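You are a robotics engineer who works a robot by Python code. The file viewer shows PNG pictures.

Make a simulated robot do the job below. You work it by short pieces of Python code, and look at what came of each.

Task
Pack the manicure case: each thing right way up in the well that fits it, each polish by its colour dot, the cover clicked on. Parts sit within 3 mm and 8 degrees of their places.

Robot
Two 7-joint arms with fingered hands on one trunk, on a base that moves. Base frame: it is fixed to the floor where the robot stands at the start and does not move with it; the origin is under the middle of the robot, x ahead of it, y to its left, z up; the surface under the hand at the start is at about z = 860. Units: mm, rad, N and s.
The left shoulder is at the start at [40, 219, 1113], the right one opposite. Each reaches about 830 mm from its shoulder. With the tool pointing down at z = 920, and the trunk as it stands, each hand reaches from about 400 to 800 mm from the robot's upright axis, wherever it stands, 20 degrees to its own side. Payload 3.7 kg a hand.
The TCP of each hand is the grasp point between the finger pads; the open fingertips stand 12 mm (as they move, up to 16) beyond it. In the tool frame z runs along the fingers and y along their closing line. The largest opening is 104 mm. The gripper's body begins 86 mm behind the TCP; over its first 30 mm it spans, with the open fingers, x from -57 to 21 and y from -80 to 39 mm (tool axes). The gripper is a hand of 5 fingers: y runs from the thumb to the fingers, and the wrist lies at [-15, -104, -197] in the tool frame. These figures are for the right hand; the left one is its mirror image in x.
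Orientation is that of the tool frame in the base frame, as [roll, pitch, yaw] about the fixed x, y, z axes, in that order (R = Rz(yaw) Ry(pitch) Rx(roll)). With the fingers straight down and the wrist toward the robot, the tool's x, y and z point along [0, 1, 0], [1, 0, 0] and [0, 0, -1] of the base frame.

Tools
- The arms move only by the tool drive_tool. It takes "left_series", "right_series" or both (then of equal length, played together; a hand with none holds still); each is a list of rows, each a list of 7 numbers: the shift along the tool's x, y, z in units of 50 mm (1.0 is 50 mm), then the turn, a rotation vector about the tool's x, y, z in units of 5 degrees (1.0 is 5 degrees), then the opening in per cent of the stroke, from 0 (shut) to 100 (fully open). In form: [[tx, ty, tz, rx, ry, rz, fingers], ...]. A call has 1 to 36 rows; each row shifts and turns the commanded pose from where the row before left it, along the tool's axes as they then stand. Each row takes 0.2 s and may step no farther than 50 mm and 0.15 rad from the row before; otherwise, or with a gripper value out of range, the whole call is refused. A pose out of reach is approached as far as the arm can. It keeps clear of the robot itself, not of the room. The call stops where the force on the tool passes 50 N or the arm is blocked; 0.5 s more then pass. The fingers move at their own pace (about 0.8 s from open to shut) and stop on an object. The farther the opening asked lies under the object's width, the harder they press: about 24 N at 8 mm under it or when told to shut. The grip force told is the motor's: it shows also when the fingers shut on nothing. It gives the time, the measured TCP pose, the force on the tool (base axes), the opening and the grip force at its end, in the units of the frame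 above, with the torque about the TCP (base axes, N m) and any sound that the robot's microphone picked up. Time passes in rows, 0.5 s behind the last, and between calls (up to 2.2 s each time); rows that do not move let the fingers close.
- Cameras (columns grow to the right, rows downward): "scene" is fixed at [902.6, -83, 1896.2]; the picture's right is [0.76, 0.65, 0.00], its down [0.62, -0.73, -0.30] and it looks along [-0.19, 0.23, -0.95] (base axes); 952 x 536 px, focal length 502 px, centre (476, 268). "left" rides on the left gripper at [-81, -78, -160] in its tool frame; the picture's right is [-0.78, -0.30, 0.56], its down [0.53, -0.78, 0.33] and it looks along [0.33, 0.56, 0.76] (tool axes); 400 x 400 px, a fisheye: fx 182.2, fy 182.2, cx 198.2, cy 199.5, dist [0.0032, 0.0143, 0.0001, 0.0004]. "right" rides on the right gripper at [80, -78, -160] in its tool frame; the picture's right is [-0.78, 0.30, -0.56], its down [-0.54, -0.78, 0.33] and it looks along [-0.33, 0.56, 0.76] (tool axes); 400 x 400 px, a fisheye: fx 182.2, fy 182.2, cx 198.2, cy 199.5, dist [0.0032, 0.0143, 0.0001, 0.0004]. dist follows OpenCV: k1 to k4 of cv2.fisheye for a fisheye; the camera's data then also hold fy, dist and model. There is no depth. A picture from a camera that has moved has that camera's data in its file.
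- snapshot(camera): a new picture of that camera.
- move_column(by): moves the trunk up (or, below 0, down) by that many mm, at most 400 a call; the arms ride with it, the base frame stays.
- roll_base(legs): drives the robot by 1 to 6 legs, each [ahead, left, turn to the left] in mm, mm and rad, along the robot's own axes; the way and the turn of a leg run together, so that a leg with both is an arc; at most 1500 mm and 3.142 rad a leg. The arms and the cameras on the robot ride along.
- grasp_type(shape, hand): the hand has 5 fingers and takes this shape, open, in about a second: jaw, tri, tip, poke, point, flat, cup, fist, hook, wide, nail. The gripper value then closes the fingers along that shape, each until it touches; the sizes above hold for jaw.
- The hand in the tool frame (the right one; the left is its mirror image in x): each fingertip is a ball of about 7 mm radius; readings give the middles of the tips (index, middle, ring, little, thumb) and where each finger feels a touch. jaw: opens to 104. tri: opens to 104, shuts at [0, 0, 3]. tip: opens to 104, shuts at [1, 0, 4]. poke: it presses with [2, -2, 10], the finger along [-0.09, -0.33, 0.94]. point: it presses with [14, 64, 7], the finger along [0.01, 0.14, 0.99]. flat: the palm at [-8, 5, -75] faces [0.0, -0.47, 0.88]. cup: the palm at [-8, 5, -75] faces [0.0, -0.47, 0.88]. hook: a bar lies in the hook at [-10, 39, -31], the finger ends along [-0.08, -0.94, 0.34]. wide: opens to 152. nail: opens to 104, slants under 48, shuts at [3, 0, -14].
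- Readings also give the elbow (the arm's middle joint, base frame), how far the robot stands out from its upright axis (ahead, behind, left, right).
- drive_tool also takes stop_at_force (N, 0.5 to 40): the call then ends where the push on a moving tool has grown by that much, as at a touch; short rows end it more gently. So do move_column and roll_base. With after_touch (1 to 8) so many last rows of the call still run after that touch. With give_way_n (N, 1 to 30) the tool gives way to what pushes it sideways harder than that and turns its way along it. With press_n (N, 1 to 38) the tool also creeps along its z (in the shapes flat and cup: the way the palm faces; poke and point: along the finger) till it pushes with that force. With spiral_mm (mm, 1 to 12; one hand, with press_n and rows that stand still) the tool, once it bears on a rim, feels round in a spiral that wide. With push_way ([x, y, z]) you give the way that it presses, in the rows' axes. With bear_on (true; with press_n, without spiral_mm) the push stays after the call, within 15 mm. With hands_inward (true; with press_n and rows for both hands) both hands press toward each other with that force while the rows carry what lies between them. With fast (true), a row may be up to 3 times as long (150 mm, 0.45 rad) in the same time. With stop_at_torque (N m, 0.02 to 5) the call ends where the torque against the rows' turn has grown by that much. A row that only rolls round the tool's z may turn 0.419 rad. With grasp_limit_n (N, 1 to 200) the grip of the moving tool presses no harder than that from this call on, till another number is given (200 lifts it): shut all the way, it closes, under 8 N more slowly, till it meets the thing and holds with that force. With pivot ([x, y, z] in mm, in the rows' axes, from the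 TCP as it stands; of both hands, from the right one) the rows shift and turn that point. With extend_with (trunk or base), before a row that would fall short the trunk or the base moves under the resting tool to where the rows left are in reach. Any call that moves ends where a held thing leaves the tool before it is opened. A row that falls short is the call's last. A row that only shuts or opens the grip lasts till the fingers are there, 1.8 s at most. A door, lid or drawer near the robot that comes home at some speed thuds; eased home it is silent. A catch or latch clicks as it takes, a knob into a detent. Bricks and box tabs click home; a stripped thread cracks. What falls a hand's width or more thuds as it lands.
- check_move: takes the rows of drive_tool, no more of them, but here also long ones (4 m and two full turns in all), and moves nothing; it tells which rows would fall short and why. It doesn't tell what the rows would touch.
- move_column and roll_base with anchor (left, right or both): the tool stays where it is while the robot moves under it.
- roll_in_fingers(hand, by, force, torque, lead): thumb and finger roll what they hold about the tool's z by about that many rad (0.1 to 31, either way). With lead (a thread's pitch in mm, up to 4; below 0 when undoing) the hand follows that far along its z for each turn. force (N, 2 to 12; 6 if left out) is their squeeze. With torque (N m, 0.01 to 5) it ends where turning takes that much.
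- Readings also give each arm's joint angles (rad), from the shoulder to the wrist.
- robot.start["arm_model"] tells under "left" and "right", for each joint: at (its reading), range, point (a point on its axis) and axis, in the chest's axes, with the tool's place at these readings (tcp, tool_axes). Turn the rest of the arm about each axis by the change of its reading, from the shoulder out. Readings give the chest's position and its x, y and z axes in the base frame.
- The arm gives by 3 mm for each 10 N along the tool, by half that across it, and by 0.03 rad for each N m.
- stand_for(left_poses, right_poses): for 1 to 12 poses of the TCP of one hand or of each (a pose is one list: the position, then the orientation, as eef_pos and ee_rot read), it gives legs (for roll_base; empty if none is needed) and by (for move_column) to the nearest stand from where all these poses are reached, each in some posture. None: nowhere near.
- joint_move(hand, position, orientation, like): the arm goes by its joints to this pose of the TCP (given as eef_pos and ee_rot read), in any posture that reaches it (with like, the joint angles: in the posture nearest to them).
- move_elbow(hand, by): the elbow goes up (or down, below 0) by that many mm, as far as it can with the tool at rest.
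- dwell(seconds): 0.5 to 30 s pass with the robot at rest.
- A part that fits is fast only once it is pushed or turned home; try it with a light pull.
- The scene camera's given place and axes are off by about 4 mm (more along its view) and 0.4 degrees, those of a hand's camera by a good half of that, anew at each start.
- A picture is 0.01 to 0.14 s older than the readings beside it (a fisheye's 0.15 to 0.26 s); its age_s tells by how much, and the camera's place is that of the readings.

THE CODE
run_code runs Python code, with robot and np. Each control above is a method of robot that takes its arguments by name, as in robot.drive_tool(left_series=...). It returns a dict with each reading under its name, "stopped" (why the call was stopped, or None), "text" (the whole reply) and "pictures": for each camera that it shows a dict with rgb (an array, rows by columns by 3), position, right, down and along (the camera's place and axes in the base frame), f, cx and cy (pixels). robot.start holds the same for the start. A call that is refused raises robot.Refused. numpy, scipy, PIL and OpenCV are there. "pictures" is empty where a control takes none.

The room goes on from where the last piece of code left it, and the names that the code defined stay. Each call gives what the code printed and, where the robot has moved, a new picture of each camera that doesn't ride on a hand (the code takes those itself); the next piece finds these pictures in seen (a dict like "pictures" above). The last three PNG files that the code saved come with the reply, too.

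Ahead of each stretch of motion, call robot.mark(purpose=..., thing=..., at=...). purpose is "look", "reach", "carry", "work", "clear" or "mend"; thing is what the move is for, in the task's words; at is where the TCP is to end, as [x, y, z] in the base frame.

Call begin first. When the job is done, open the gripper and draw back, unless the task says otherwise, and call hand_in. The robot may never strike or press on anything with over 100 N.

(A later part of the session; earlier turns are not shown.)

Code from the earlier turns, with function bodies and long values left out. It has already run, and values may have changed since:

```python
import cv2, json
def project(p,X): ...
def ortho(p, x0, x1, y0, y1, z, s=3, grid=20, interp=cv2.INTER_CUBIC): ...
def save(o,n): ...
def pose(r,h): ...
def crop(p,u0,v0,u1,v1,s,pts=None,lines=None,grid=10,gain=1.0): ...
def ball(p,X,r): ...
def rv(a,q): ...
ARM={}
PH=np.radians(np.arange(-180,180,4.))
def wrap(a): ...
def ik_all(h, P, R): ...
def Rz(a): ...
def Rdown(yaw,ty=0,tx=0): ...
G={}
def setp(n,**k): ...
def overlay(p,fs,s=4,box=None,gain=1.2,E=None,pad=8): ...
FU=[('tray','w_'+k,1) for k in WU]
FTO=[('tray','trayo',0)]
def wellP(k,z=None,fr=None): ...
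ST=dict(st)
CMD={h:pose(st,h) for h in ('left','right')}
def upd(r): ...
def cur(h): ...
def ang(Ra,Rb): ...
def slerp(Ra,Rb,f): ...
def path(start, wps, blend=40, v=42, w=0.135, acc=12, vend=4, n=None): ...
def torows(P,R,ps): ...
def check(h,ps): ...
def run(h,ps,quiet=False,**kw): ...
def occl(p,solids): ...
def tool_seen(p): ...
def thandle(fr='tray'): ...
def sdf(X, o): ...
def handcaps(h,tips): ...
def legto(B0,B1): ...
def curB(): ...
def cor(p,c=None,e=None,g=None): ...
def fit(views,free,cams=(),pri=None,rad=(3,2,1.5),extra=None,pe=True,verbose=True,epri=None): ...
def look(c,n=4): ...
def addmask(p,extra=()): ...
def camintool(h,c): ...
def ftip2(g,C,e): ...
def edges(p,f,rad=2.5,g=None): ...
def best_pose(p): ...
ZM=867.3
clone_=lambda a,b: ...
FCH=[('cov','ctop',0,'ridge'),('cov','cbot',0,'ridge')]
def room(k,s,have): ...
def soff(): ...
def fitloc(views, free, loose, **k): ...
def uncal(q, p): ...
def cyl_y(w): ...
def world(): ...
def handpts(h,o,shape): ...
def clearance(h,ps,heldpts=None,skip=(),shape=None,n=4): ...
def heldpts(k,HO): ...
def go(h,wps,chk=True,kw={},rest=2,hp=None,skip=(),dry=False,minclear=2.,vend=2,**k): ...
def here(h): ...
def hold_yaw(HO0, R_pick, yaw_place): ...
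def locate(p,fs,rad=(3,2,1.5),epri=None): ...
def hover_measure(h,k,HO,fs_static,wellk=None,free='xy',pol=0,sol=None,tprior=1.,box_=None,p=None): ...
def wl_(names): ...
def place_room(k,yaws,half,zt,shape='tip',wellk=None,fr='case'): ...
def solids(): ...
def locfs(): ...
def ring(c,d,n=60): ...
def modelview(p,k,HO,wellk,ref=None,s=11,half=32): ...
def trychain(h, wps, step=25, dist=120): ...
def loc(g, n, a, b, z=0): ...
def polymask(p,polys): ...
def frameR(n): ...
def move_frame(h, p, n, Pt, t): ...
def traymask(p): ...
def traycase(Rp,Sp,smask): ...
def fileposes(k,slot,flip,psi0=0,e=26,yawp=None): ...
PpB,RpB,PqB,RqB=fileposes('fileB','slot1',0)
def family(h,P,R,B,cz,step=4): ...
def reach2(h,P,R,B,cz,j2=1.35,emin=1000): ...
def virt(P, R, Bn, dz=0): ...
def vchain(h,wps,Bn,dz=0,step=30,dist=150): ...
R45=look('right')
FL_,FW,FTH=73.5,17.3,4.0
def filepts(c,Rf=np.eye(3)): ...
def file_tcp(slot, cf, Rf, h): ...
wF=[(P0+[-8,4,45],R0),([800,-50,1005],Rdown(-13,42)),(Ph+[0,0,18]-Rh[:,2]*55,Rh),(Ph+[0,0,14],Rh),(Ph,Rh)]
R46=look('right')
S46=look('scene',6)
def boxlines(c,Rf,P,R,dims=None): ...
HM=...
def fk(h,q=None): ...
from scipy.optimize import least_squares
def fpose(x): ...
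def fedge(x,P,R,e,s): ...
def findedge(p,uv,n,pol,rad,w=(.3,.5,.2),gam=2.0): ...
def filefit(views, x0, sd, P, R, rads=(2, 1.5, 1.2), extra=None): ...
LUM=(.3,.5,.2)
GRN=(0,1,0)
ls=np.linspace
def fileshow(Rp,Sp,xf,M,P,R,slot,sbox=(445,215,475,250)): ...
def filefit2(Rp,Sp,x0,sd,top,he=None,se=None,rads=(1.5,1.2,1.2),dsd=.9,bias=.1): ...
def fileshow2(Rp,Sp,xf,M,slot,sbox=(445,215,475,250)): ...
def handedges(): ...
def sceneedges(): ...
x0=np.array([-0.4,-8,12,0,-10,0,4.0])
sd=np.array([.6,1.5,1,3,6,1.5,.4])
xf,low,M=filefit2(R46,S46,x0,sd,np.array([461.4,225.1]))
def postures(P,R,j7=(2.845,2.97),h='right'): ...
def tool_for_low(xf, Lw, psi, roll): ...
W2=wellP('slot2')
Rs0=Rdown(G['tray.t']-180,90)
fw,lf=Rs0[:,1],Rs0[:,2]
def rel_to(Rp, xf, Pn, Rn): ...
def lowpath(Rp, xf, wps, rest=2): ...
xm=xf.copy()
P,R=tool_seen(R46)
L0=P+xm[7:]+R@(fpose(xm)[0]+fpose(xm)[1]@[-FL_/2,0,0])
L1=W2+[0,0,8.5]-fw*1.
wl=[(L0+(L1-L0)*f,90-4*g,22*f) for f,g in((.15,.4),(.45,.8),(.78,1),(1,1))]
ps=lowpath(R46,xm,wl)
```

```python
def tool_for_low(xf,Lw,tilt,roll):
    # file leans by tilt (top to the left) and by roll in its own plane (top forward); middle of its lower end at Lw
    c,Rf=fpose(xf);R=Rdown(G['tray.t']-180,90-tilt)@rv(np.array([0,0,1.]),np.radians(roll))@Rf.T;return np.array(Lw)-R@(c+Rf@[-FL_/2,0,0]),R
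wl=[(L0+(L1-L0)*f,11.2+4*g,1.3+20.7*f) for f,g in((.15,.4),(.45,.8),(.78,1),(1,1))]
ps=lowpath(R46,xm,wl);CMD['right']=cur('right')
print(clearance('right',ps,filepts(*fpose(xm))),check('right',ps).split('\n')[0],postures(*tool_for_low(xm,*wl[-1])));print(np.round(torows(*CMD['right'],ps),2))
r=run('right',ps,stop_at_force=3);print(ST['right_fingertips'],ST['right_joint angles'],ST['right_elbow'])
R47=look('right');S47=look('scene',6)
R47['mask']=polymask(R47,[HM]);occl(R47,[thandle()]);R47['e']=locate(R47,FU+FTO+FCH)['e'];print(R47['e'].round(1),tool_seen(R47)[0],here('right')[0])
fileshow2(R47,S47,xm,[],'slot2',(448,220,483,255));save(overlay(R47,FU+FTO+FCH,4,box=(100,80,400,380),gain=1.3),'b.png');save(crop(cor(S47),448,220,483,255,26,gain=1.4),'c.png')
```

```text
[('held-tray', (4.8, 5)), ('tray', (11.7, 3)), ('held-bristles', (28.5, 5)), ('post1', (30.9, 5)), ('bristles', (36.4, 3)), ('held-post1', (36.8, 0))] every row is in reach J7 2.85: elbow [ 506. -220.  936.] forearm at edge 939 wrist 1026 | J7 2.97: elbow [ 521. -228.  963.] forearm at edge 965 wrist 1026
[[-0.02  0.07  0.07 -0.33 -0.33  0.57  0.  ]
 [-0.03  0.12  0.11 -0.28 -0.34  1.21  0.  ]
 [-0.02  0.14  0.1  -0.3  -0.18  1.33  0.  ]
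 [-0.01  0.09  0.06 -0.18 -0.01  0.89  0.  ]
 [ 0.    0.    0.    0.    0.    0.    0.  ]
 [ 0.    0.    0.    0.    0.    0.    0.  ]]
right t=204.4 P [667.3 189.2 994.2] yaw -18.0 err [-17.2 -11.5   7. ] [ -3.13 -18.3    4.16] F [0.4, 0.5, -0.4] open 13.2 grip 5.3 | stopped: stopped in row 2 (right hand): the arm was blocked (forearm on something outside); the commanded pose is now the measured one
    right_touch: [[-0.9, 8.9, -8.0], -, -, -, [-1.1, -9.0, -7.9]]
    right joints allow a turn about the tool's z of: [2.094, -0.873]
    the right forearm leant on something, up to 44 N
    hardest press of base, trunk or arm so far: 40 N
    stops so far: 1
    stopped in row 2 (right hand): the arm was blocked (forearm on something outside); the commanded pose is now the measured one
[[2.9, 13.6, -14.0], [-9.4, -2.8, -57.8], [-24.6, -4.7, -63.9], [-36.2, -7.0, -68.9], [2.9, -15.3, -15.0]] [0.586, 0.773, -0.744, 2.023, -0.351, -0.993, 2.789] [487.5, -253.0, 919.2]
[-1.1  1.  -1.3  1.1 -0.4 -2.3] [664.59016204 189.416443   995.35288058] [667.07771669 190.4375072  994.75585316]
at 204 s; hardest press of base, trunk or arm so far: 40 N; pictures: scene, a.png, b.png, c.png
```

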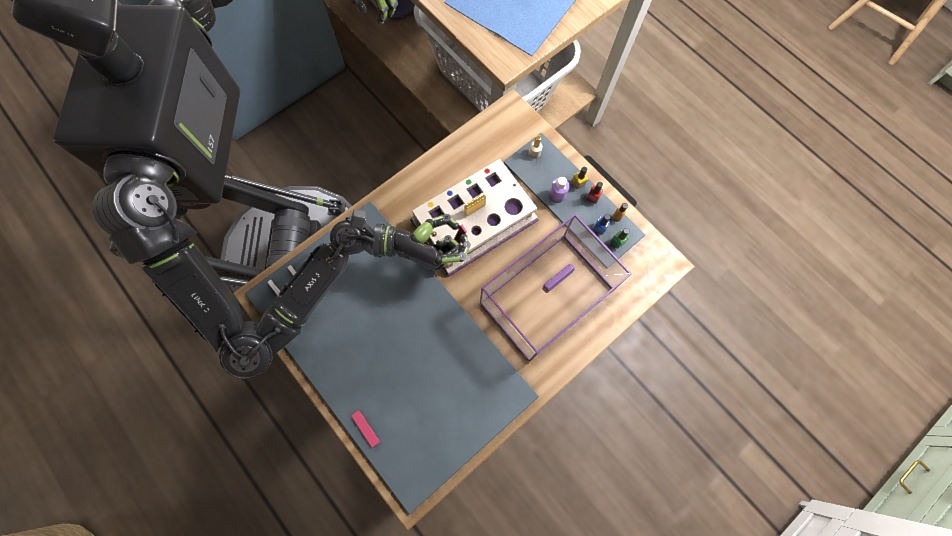

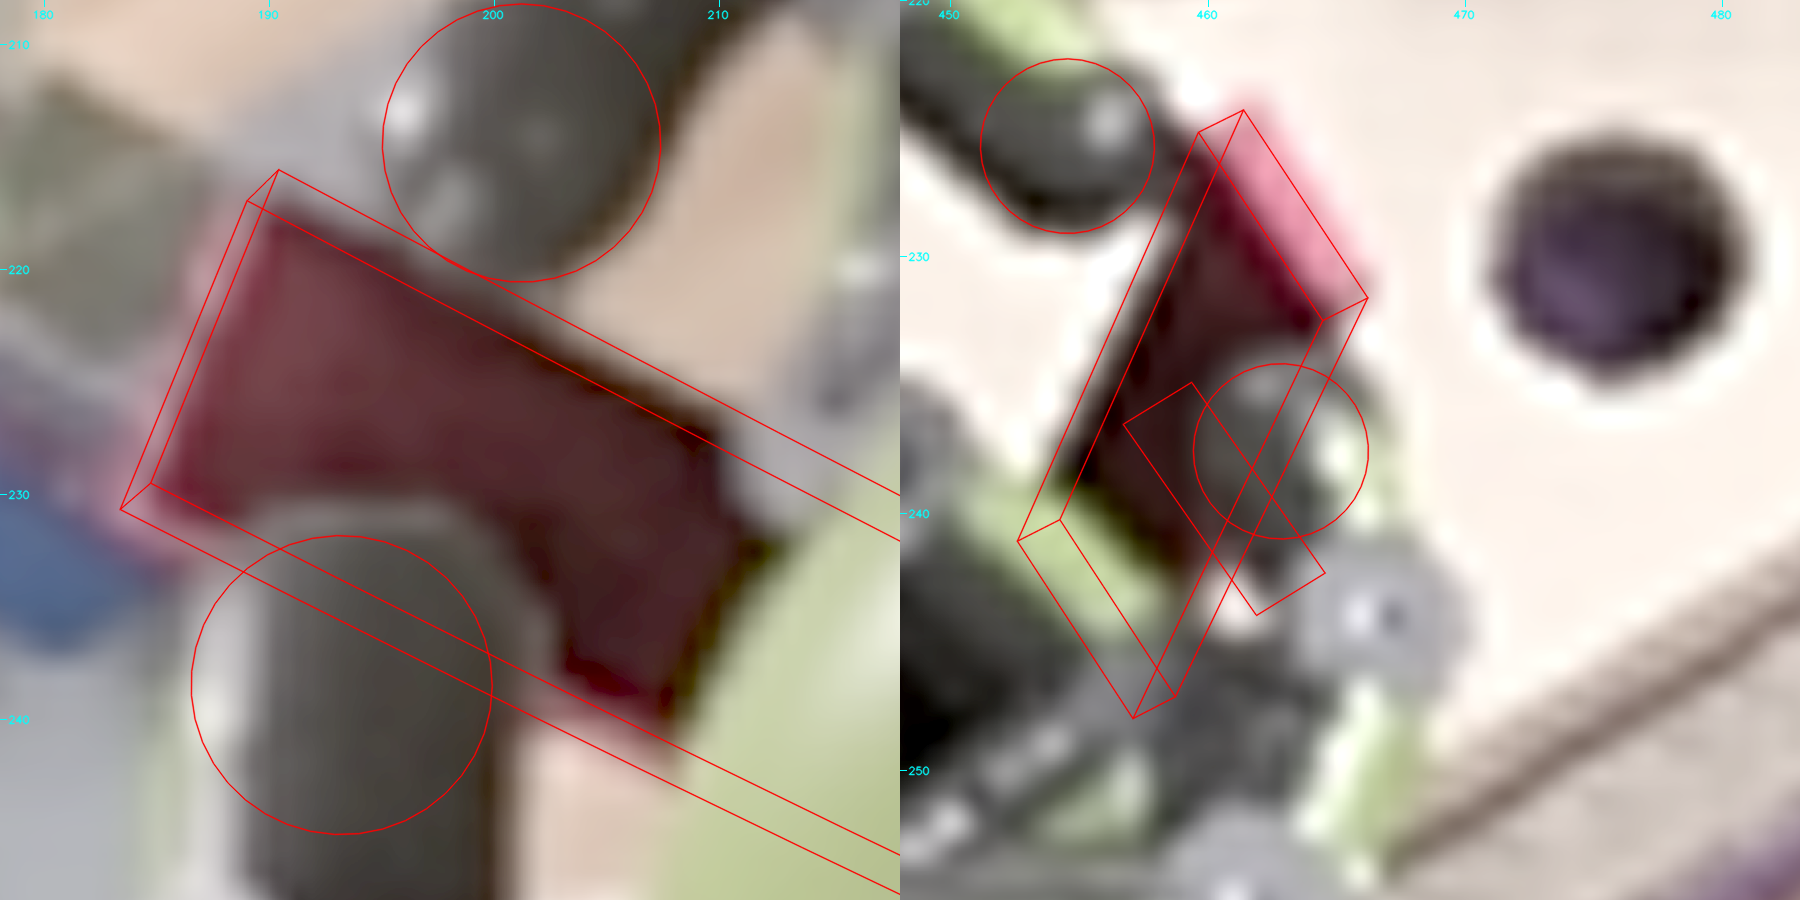

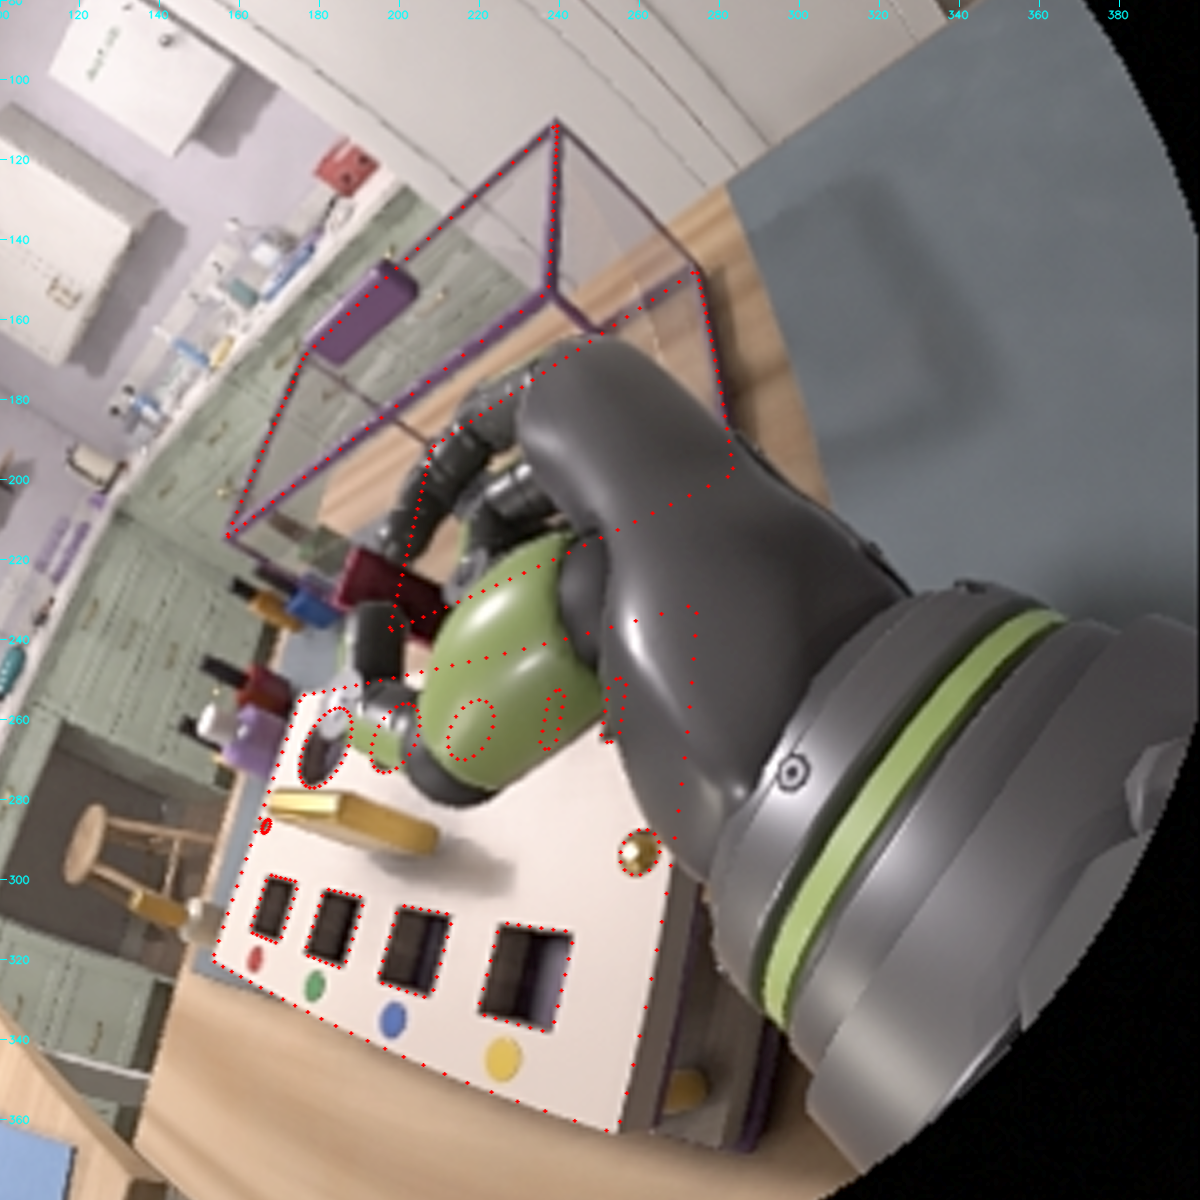

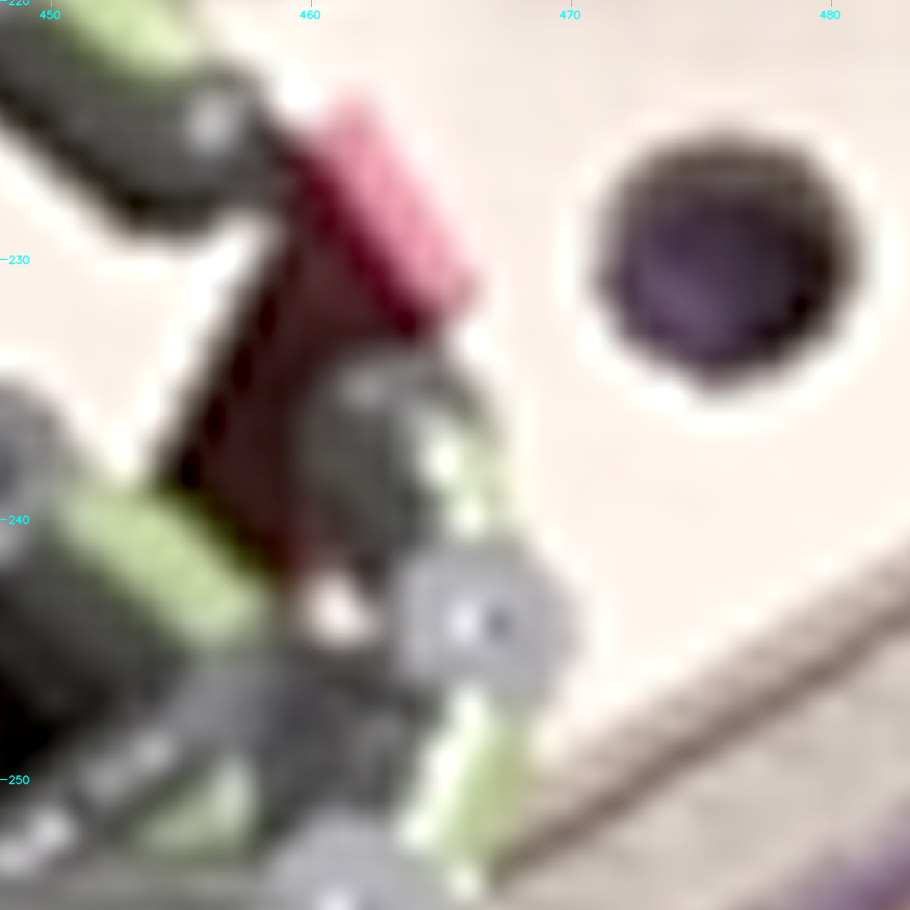

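```python
def fk2(h,q,B,cz):
    A=ARM[h];R=np.eye(3);t=np.zeros(3);pts=[];axs=[]
    for i in range(7):
        p=R@A['pt'][i]+t;a=R@A['ax'][i];pts.append(p);axs.append(a);D=rv(a,q[i]-A['q0'][i]);R=D@R;t=D@(t-p)+p
    Rb=Rz(np.radians(B[2]));c=np.array([B[0],B[1],cz])+Rb@[2,.8,0];return c+np.array(pts)@Rb.T,np.array(axs)@Rb.T
def armclear(h,q,B,cz,hl=50.,parts=False):
    pts,axs=fk2(h,q,B,cz);tb=lambda X:np.minimum(sdf(X,(707,145,861,-9.6,792,590)),sdf(X,(707,145,ZM,-9.6,768,566)))
    def cylp(c,a,r,l):
        u=np.cross(a,[.3,.5,.8]);u/=np.linalg.norm(u);v=np.cross(a,u);t=np.linspace(0,6.283,36)[:,None];return np.vstack([c+s*l*a+r*(np.cos(t)*u+np.sin(t)*v) for s in(-1,0,1)])
    d1=tb(cylp(pts[3],axs[3],50,hl)).min();X=pts[5]+np.linspace(.15,1.35,14)[:,None]*(pts[4]-pts[5]);d2=tb(X).min()-44;d3=tb(cylp(pts[5],axs[5],34,46)).min()
    return np.array([d1,d2,d3]).round() if parts else min(d1,d2,d3)
def emul(h,q,poses,B,cz,mg0=.15):
    global PH
    PH0=PH;PH=np.linspace(0,2*np.pi,720,endpoint=False);out=[];Rb=Rz(np.radians(B[2]));c=np.array([B[0],B[1],cz])+Rb@[2,.8,0];q=np.array(q)
    try:
        for P,R in poses:
            o=ik_all(h,Rb.T@(np.array(P,float)-c),Rb.T@R)
            if o is None: return None
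            Q,mg,E,d=o;k=(np.sum((Q-q)**2,1)+100*np.clip(mg0-mg,0,None)).argmin();q=Q[k];out.append(q)
    finally: PH=PH0
    return out
B=curB();cz=ST['chest position'][2]
for nm,p in(('free',R46),('contact',R47)): print(nm,armclear('right',p['st']['right_joint angles'],B,p['st']['chest position'][2],parts=True),p['st']['chest position'])
P5,R5=pose(R45['st'],'right');pp=path((P5,R5,0),[(np.array(w[0],float)-soff(),w[1],0) for w in wF],blend=[30,70,35,10],v=36,w=.12)
qs=emul('right',R45['st']['right_joint angles'],[x[:2] for x in pp],B,cz);print(R45['st']['right_joint angles'])
for q in qs[::2]: print(q.round(2),fk2('right',q,B,cz)[0][3].round(),armclear('right',q,B,cz,parts=True))
print(R46['st']['right_joint angles'])
```

```text
free [ 1.  9. 59.] [73.2, -33.1, 1108.0]
contact [-0.  7. 67.] [72.6, -32.9, 1107.8]
[1.758, 1.021, -2.047, 0.827, 1.391, -0.915, 0.838]
[ 1.76  1.   -2.04  0.82  1.39 -0.93  0.83] [ 546. -264. 1135.] [205. 191. 180.]
[ 1.89  1.09 -2.03  1.    1.34 -1.01  0.92] [ 535. -292. 1152.] [228. 229. 221.]
[ 1.98  1.25 -2.    1.3   1.29 -0.97  1.15] [ 513. -339. 1147.] [239. 237. 231.]
[ 1.99  1.38 -1.94  1.55  1.22 -0.9   1.38] [ 493. -372. 1133.] [243. 232. 230.]
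[ 1.97  1.47 -1.92  1.78  1.06 -0.78  1.71] [ 477. -392. 1122.] [243. 218. 212.]
[ 1.86  1.49 -1.91  1.98  0.68 -0.68  2.24] [ 474. -395. 1115.] [239. 191. 176.]
[ 1.54  1.42 -1.72  2.13  0.15 -0.77  2.85] [ 489. -378. 1103.] [218. 153. 140.]
[ 0.57  1.12 -0.74  2.2  -0.17 -0.94  2.85] [ 489. -338.  990.] [103.  86.  98.]
[ 0.57  0.83 -0.74  2.09 -0.37 -0.98  2.82] [ 486. -270.  927.] [12. 18. 72.]
[ 0.57  0.76 -0.76  2.01 -0.42 -0.95  2.82] [ 483. -252.  915.] [-5.  2. 57.]
[0.574, 0.787, -0.763, 2.021, -0.415, -0.948, 2.845]
at 204 s; hardest press of base, trunk or arm so far: 40 N; pictures: none, as the robot has not moved
```

```python
def ride(P,R,B0,B1,dz=0):
    D=Rz(np.radians(B1[2]-B0[2]));return D@(np.array(P)-[B0[0],B0[1],0])+[B1[0],B1[1],dz],D@R
def chainposes(P,R,wps,step=20):
    out=[]
    for Q,Rq in wps:
        n=int(max(np.linalg.norm(Q-P)/step,np.degrees(ang(R,Rq))/5,1))+1;out+=[(P+(Q-P)*i/n,slerp(R,Rq,i/n)) for i in range(1,n+1)];P,R=Q,Rq
    return out
q0=np.array(ST['right_joint angles']);P0,R0=here('right');res=[]
tw=[tool_for_low(xm,W2+[0,0,30],7,8),tool_for_low(xm,W2+[0,0,7],7,8),tool_for_low(xm,W2+[0,0,-12],6,2)]
for dz in(60,110):
  for Bx in[(0,-35,39),(-40,-35,39),(-80,-20,39),(0,0,25),(20,40,15),(0,40,10),(0,0,0),(40,100,0),(60,160,0),(50,120,20),(-30,0,25),(70,20,10),(70,-35,15)]:
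    P1,R1=ride(P0,R0,B,Bx,dz);cp=chainposes(P1,R1,tw);qs=emul('right',q0,cp,Bx,cz+dz)
    if qs is None: print(Bx,dz,'out of reach');continue
    cl=np.min([armclear('right',q,Bx,cz+dz,parts=True) for q in qs],0);print(Bx,dz,'rides to',P1.round(),cl,qs[-1].round(2),fk2('right',qs[-1],Bx,cz+dz)[0][3].round(),'jump %.2f'%np.abs(np.diff([q0]+qs,axis=0)).max())
save(ortho(cor(S47),-700,700,-700,800,0,.8,grid=100),'a.png');print(ST['stands out'])
```

```text
(0, -35, 39) 60 rides to [ 595.  190. 1055.] [ -7. -22.  21.] [ 0.37  0.41 -0.36  1.57 -0.75 -0.41  2.84] [ 341. -197.  901.] jump 0.12
(-40, -35, 39) 60 rides to [ 555.  190. 1055.] [ 9. -6. 21.] [ 0.45  0.4  -0.32  1.41 -0.74 -0.3   2.84] [ 316. -180.  911.] jump 0.13
(-80, -20, 39) 60 rides to [ 515.  205. 1055.] [36.  8. 21.] [ 0.51  0.4  -0.26  1.27 -0.72 -0.18  2.82] [ 290. -157.  922.] jump 0.14
(0, 0, 25) 60 rides to [ 631.   74. 1055.] [ 9. -5. 21.] [ 0.53  0.28 -0.55  1.41 -0.75 -0.31  2.85] [ 317. -180.  912.] jump 0.14
(20, 40, 15) 60 rides to [ 655.    3. 1055.] [18. -0. 21.] [ 0.57  0.23 -0.68  1.4  -0.71 -0.26  2.84] [ 307. -172.  915.] jump 0.14
(0, 40, 10) 60 rides to [ 629.  -52. 1055.] [42. 12. 20.] [ 0.65  0.09 -0.67  1.2  -0.73 -0.14  2.81] [ 283. -149.  926.] jump 0.14
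(0, 0, 0) 60 rides to [ 604. -200. 1055.] [66. 32. 27.] [ 0.78 -0.25 -0.67  0.79  0.69  0.08  1.25] [ 266. -128.  965.] jump 1.55
(40, 100, 0) 60 rides to [ 644. -100. 1055.] [44. 10. 20.] [ 0.64  0.13 -0.82  1.32 -0.56 -0.14  2.73] [ 280. -146.  923.] jump 0.12
(60, 160, 0) 60 rides to [ 664.  -40. 1055.] [43. 10. 20.] [ 0.59  0.32 -0.83  1.5  -0.48 -0.14  2.74] [ 281. -146.  922.] jump 0.10
(50, 120, 20) 60 rides to [ 685.  139. 1055.] [ 8. -6. 21.] [ 0.33  0.53 -0.54  1.74 -0.62 -0.3   2.84] [ 314. -178.  910.] jump 0.11
(-30, 0, 25) 60 rides to [ 601.   74. 1055.] [29.  5. 21.] [ 0.59  0.24 -0.5   1.27 -0.76 -0.21  2.84] [ 297. -163.  920.] jump 0.15
(70, 20, 10) 60 rides to [ 699.  -72. 1055.] [  1. -13.  21.] [ 0.55  0.14 -0.8   1.46 -0.76 -0.36  2.84] [ 328. -188.  907.] jump 0.13
(70, -35, 15) 60 rides to [ 705.  -72. 1055.] [ -1. -19.  21.] [ 0.54  0.06 -0.74  1.4  -0.85 -0.39  2.84] [ 337. -195.  904.] jump 0.14
(0, -35, 39) 110 rides to [ 595.  190. 1105.] [30.  9. 21.] [ 0.29  0.2  -0.13  1.43 -0.99 -0.17  2.84] [ 292. -159.  926.] jump 0.16
(-40, -35, 39) 110 rides to [ 555.  190. 1105.] [51. 19. 20.] [ 0.39  0.17 -0.04  1.27 -0.95 -0.05  2.76] [ 270. -135.  937.] jump 0.17
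(-80, -20, 39) 110 rides to [ 515.  205. 1105.] [73. 27. 19.] [ 0.48  0.2   0.03  1.11 -0.89  0.06  2.69] [ 254. -112.  952.] jump 0.17
(0, 0, 25) 110 rides to [ 631.   74. 1105.] [51. 19. 20.] [ 0.42  0.07 -0.27  1.26 -0.97 -0.05  2.78] [ 270. -135.  938.] jump 0.18
(20, 40, 15) 110 rides to [ 655.    3. 1105.] [58. 21. 19.] [ 0.45  0.05 -0.42  1.25 -0.85 -0.03  2.7 ] [ 265. -128.  940.] jump 0.16
(0, 40, 10) 110 rides to [ 629.  -52. 1105.] [79. 30. 19.] [ 0.55 -0.09 -0.37  1.04 -0.88  0.1   2.64] [ 250. -104.  959.] jump 0.17
(0, 0, 0) 110 rides to [ 604. -200. 1105.] [103.  40.  32.] [ 0.89 -0.24 -1.04  0.53  0.93  0.34  1.38] [ 283. -127. 1036.] jump 1.59
(40, 100, 0) 110 rides to [ 644. -100. 1105.] [83. 27. 19.] [ 0.52  0.01 -0.63  1.17 -0.7   0.06  2.65] [ 253. -110.  952.] jump 0.12
(60, 160, 0) 110 rides to [ 664.  -40. 1105.] [80. 25. 19.] [ 0.47  0.21 -0.68  1.37 -0.58  0.03  2.66] [ 255. -113.  946.] jump 0.11
(50, 120, 20) 110 rides to [ 685.  139. 1105.] [48. 14. 20.] [ 0.22  0.36 -0.38  1.61 -0.72 -0.1   2.76] [ 276. -142.  930.] jump 0.12
(-30, 0, 25) 110 rides to [ 601.   74. 1105.] [67. 26. 19.] [ 0.51  0.03 -0.18  1.12 -0.88  0.04  2.63] [ 257. -116.  951.] jump 0.18
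(70, 20, 10) 110 rides to [ 699.  -72. 1105.] [41. 15. 20.] [ 0.39 -0.03 -0.55  1.32 -1.   -0.1   2.8 ] [ 279. -145.  932.] jump 0.16
(70, -35, 15) 110 rides to [ 705.  -72. 1105.] [36. 17. 20.] [ 0.37 -0.17 -0.39  1.25 -1.18 -0.07  2.8 ] [ 276. -142.  936.] jump 0.22
[615.0, 377.0, 585.0, 508.0]
at 204 s; hardest press of base, trunk or arm so far: 40 N; pictures: a.png
```

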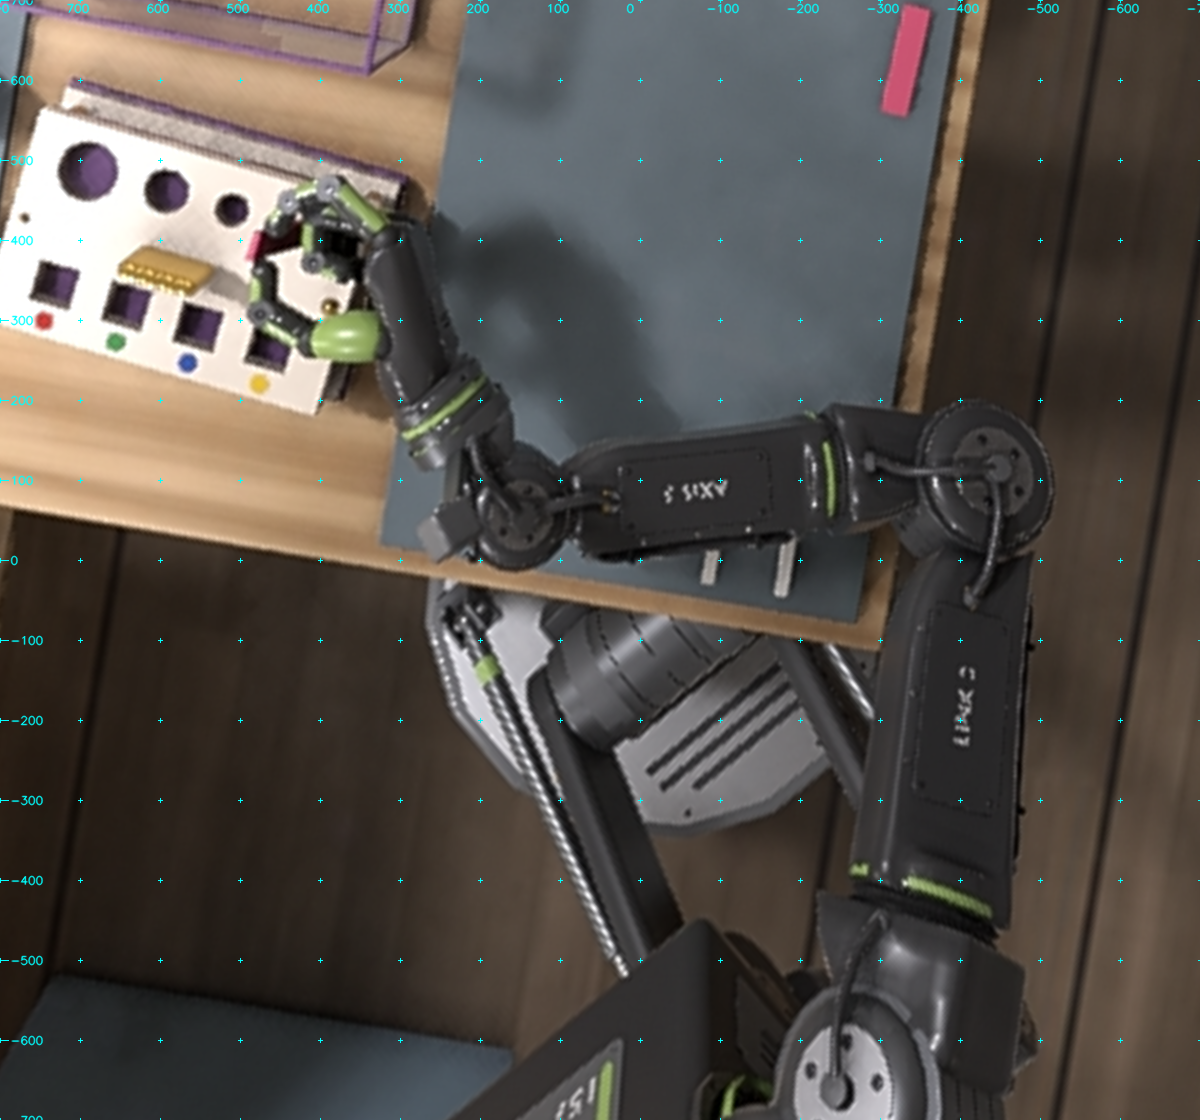

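```python
tw=[tool_for_low(xm,W2+[0,0,30],7,8),tool_for_low(xm,W2+[0,0,7],7,8),tool_for_low(xm,W2+[0,0,-12],6,2)]
print(ST['trunk travel left (down, up)'])
for dz in(150,200,250,300):
  for Bx in[B,(72,-33,25),(72,-33,12),(20,-35,39),(-30,-35,39)]:
    P1,R1=ride(P0,R0,B,Bx,dz);cp=chainposes(P1,R1,tw);qs=emul('right',q0,cp,Bx,cz+dz)
    if qs is None: print(Bx,dz,'out of reach');continue
    cl=np.min([armclear('right',q,Bx,cz+dz,parts=True) for q in qs],0);print(np.round(Bx),dz,cl,qs[-1].round(2),fk2('right',qs[-1],Bx,cz+dz)[0][3].round(),'jump %.2f'%np.abs(np.diff([q0]+qs,axis=0)).max(),'B pick %.2f'%reach2('right',PpB,RpB,Bx,cz+dz))
    vchain('right',tw,Bx,dz,step=8,dist=25)
```

```text
[-346.0, 126.0]
[ 72. -34.  39.] 150 [41. 24. 19.] [ 0.1  -0.09  0.07  1.54 -1.1   0.01  2.64] [ 264. -126.  946.] jump 0.24 B pick 0.58
[ 72. -34.  39.] 150 8 every row is in reach
[ 72 -33  25] 150 [54. 32. 19.] [ 0.24 -0.25 -0.02  1.31 -1.19  0.12  2.59] [ 251. -105.  964.] jump 0.26 B pick 0.47
[ 72 -33  25] 150 11 right hand would fall short: row 11 (row 11: the arm would meet the robot's body; short by 6.0 mm and 0.035 rad; another posture of the arm reaches the last pose; with ex
[ 72 -33  12] 150 [73. 34. 39.] [ 0.38 -0.25 -0.35  1.06 -0.02  0.13  1.56] [ 269. -128.  982.] jump 0.94 B pick 0.09
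[ 72 -33  12] 150 16 right hand would fall short: row 16 (row 16: the arm would meet the robot's body; short by 16.0 mm and 0.087 rad; another posture of the arm reaches the last pose; with e
[ 20 -35  39] 150 [57. 28. 19.] [ 0.24 -0.04  0.13  1.37 -1.09  0.07  2.66] [ 255. -113.  955.] jump 0.21 B pick 0.29
[ 20 -35  39] 150 8 every row is in reach
[-30 -35  39] 150 [80. 33. 21.] [ 0.37  0.04  0.13  1.17 -0.7   0.12  2.33] [ 253. -107.  971.] jump 0.40 B pick -9.00
[-30 -35  39] 150 9 every row is in reach
[ 72. -34.  39.] 200 [87. 36. 20.] [ 0.15 -0.25  0.31  1.35 -0.99  0.28  2.34] [ 246.  -83. 1005.] jump 0.24 B pick 0.55
[ 72. -34.  39.] 200 10 every row is in reach
[ 72 -33  25] 200 [101.  38.  28.] [ 0.27 -0.25  0.03  1.11 -0.62  0.27  1.99] [ 259. -102. 1017.] jump 0.65 B pick 0.27
[ 72 -33  25] 200 12 right hand would fall short: row 11, 12 (row 11: the arm would meet the robot's body; short by 13.0 mm and 0.0 rad; another posture of the arm reaches the last pose; with
[ 72 -33  12] 200 [118.  40.  34.] [ 0.45 -0.22 -0.43  0.8   0.21  0.34  1.44] [ 289. -132. 1040.] jump 0.92 B pick -9.00
[ 72 -33  12] 200 17 right hand would fall short: row 15, 16, 17 (row 15: the arm would meet the robot's body; short by 20.0 mm and 0.035 rad; another posture of the arm reaches the last pose
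[ 20 -35  39] 200 [103.  37.  20.] [ 0.3  -0.19  0.41  1.17 -1.06  0.34  2.38] [ 242.  -69. 1015.] jump 0.21 B pick 0.10
[ 20 -35  39] 200 10 every row is in reach
[-30 -35  39] 200 [124.  39.  21.] [ 0.45 -0.1   0.45  0.94 -0.96  0.39  2.29] [ 245.  -65. 1032.] jump 0.19 B pick -9.00
[-30 -35  39] 200 11 every row is in reach
[ 72. -34.  39.] 250 [135.  42.  26.] [ 0.2  -0.25  0.41  1.11 -0.78  0.45  2.06] [ 260.  -73. 1059.] jump 0.21 B pick 0.31
[ 72. -34.  39.] 250 12 every row is in reach
[ 72 -33  25] 250 [148.  44.  34.] [ 0.34 -0.25  0.12  0.83 -0.5   0.47  1.82] [ 280.  -93. 1075.] jump 0.33 B pick 0.04
[ 72 -33  25] 250 14 right hand would fall short: row 11 (row 11: the arm would meet the robot's body; short by 16.0 mm and 0.017 rad; another posture of the arm reaches the last pose; with e
[ 72 -33  12] 250 [165.  50.  34.] [ 0.68 -0.25 -0.88  0.25  0.69  0.71  1.45] [ 334. -106. 1131.] jump 0.58 B pick -9.00
[ 72 -33  12] 250 18 right hand would fall short: row 14, 15, 16, 17, 18 (row 14: the arm would meet the robot's body; short by 24.0 mm and 0.035 rad; another posture of the arm reaches the l
[ 20 -35  39] 250 [150.  44.  24.] [ 0.39 -0.21  0.59  0.9  -0.96  0.54  2.13] [ 260.  -53. 1076.] jump 0.19 B pick -9.00
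[ 20 -35  39] 250 12 every row is in reach
[-30 -35  39] 250 [169.  46.  27.] [ 0.57 -0.08  0.64  0.58 -0.88  0.62  2.01] [ 275.  -54. 1100.] jump 0.17 B pick -9.00
[-30 -35  39] 250 13 every row is in reach
[ 72. -34.  39.] 300 [184.  48.  31.] [ 0.32 -0.23  0.58  0.79 -0.77  0.67  1.91] [ 291.  -59. 1118.] jump 0.20 B pick 0.03
[ 72. -34.  39.] 300 14 every row is in reach
(72, -33, 25) 300 out of reach
(72, -33, 12) 300 out of reach
[ 20 -35  39] 300 [198.  51.  33.] [ 0.54 -0.11  0.76  0.44 -0.86  0.78  1.85] [ 313.  -54. 1144.] jump 0.19 B pick -9.00
[ 20 -35  39] 300 14 every row is in reach
(-30, -35, 39) 300 out of reach
at 204 s; hardest press of base, trunk or arm so far: 40 N; pictures: scene
```

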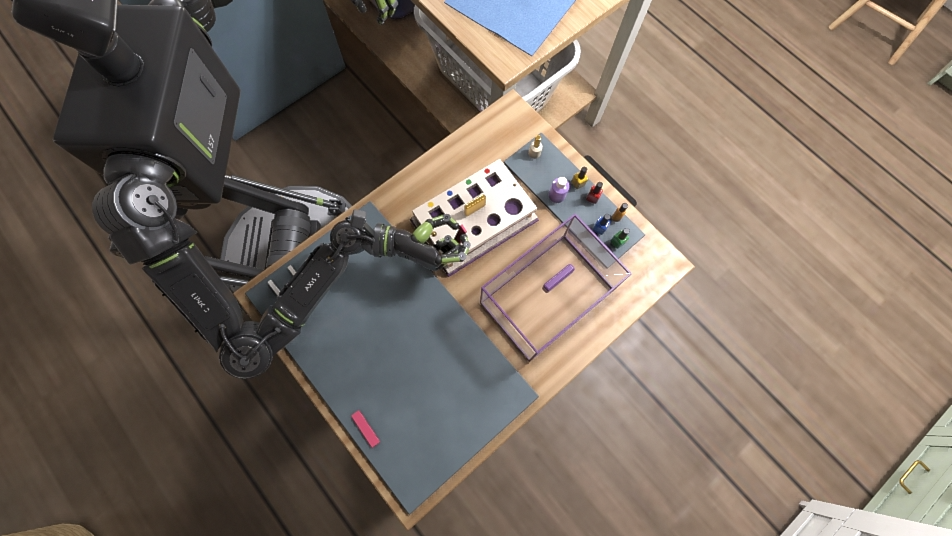

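```python
dz=120;W1=wellP('slot1')
def tws(W,t=9): return [tool_for_low(xm,W+[0,0,30],t,8),tool_for_low(xm,W+[0,0,7],t,8),tool_for_low(xm,W+[0,0,-12],t,3),tool_for_low(xm,W+[0,0,-12],t,3)]
for Bx in[B,(40,-35,39),(20,-35,39),(0,-35,39),(-20,-35,39),(-40,-35,39),(20,-80,45),(0,-80,45),(-20,-80,50),(20,-60,35),(-20,-40,50),(-50,-60,55)]:
    P1,R1=ride(P0,R0,B,Bx,dz);t_=tws(W2);t_[-1]=(t_[-1][0]-lf*10,t_[-1][1]);cp=chainposes(P1,R1,t_);qs=emul('right',q0,cp,Bx,cz+dz)
    if qs is None: print(Bx,dz,'out of reach');continue
    cl=np.min([armclear('right',q,Bx,cz+dz,parts=True) for q in qs],0);print(np.round(Bx),cl,qs[-1].round(2),fk2('right',qs[-1],Bx,cz+dz)[0][3].round(),'jump %.2f'%np.abs(np.diff([q0]+qs,axis=0)).max(),'B pick %.2f'%reach2('right',PpB,RpB,Bx,cz+dz),'%.2f'%reach2('right',PpB-RpB[:,0]*52,RpB,Bx,cz+dz))
    vchain('right',t_,Bx,dz,step=8,dist=25)
```

```text
[ 72. -34.  39.] [13.  3. 32.] [ 0.13  0.3  -0.32  1.69 -0.93 -0.43  2.84] [ 343. -209.  929.] jump 0.11 B pick 0.54 0.36
[ 72. -34.  39.] 120 7 every row is in reach
[ 40 -35  39] [22. 10. 32.] [ 0.2   0.31 -0.29  1.59 -0.9  -0.37  2.85] [ 328. -200.  934.] jump 0.11 B pick 0.53 0.07
[ 40 -35  39] 120 8 every row is in reach
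[ 20 -35  39] [30. 16. 32.] [ 0.24  0.31 -0.27  1.53 -0.89 -0.32  2.84] [ 318. -193.  938.] jump 0.12 B pick 0.38 -9.00
[ 20 -35  39] 120 8 every row is in reach
[  0 -35  39] [39. 22. 33.] [ 0.29  0.31 -0.25  1.46 -0.89 -0.28  2.85] [ 309. -185.  943.] jump 0.13 B pick 0.20 -9.00
[  0 -35  39] 120 8 every row is in reach
[-20 -35  39] [50. 26. 32.] [ 0.33  0.3  -0.22  1.38 -0.88 -0.22  2.84] [ 298. -175.  947.] jump 0.14 B pick 0.01 -9.00
[-20 -35  39] 120 9 every row is in reach
[-40 -35  39] [60. 31. 32.] [ 0.38  0.29 -0.19  1.3  -0.89 -0.17  2.83] [ 286. -164.  953.] jump 0.13 B pick -9.00 -9.00
[-40 -35  39] 120 10 every row is in reach
[ 20 -80  45] [25. 11. 33.] [ 0.24  0.28 -0.2   1.51 -0.94 -0.36  2.85] [ 328. -199.  936.] jump 0.12 B pick 0.55 0.08
[ 20 -80  45] 120 9 every row is in reach
[  0 -80  45] [33. 18. 32.] [ 0.28  0.27 -0.16  1.44 -0.93 -0.3   2.84] [ 315. -190.  940.] jump 0.13 B pick 0.39 -9.00
[  0 -80  45] 120 9 every row is in reach
[-20 -80  50] [37. 20. 32.] [ 0.24  0.33 -0.06  1.45 -0.9  -0.29  2.84] [ 311. -187.  942.] jump 0.13 B pick 0.26 -9.00
[-20 -80  50] 120 11 every row is in reach
[ 20 -60  35] [37. 20. 32.] [ 0.35  0.19 -0.32  1.4  -0.95 -0.29  2.83] [ 311. -187.  941.] jump 0.14 B pick 0.36 -9.00
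[ 20 -60  35] 120 9 every row is in reach
[-20 -40  50] [39. 21. 32.] [ 0.14  0.4  -0.02  1.54 -0.83 -0.27  2.84] [ 307. -184.  942.] jump 0.11 B pick 0.16 -9.00
[-20 -40  50] 120 12 every row is in reach
[-50 -60  55] [48. 26. 32.] [ 0.16  0.42  0.09  1.46 -0.83 -0.23  2.84] [ 298. -175.  947.] jump 0.12 B pick -9.00 -9.00
[-50 -60  55] 120 14 every row is in reach
at 204 s; hardest press of base, trunk or arm so far: 40 N; pictures: scene
```

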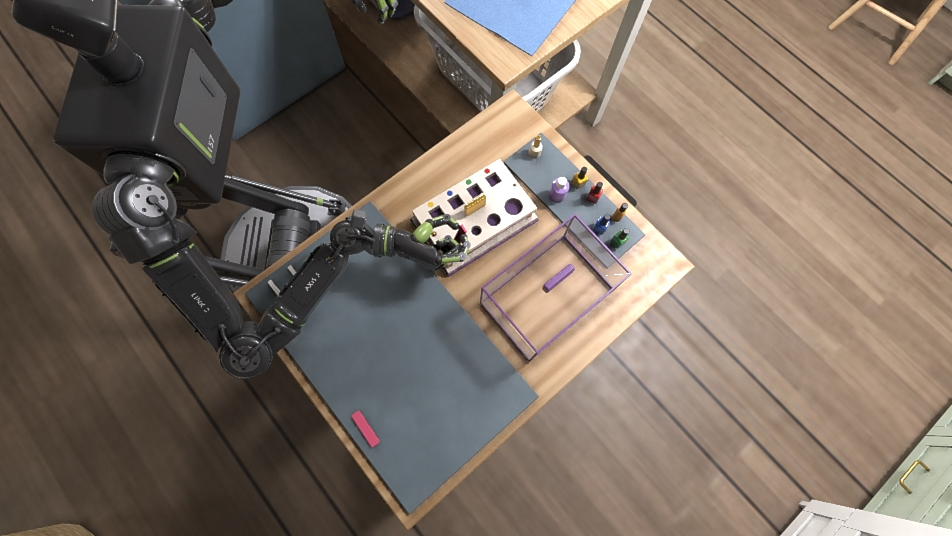

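```python
Bn=(10,-60,36)
robot.mark(purpose='mend',thing='nail file',at=[614,132,1115])
r=upd(robot.move_column(by=120));print(r['stopped'],ST['chest position'],ST['right_elbow'],ST['right_touch'])
r=upd(robot.roll_base(legs=[legto(curB(),Bn)]));print(r['stopped'],curB(),ST['chest position'],ST['right_eef_pos'],ST['right_touch'],ST['right_opening'],ST['right_joint angles'])
STAND='D';setp('stD',x=G['stC.x'],y=G['stC.y'],z=G['stC.z'],t=0)
R48=look('right');S48=look('scene',6)
R48['mask']=polymask(R48,[HM]);occl(R48,[thandle()])
save(overlay(R48,FU+FTO+FCH,4,box=(100,80,400,380),gain=1.3),'b.png')
c=project(cor(S48),here('right')[0]);sb=(int(c[0])-22,int(c[1])-15,int(c[0])+18,int(c[1])+25);fileshow2(R48,S48,np.r_[xm[:7],0,0,0],[],'slot2',sb)
```

```text
None [73.1, -32.9, 1228.5] [488.5, -254.3, 1035.5] [[-1.4, 9.1, -8.3], None, None, None, [-0.9, -9.5, -7.7]]
None (10.9, -60.2, np.float64(36.66929888837269)) [9.5, -60.3, 1228.4] [614.7, 131.2, 1115.5] [[-1.1, 8.6, -8.0], None, None, None, [-1.0, -9.7, -7.5]] 13.2 [0.579, 0.768, -0.738, 2.021, -0.36, -0.99, 2.796]
at 208 s; hardest press of base, trunk or arm so far: 40 N; pictures: scene, b.png, a.png
```

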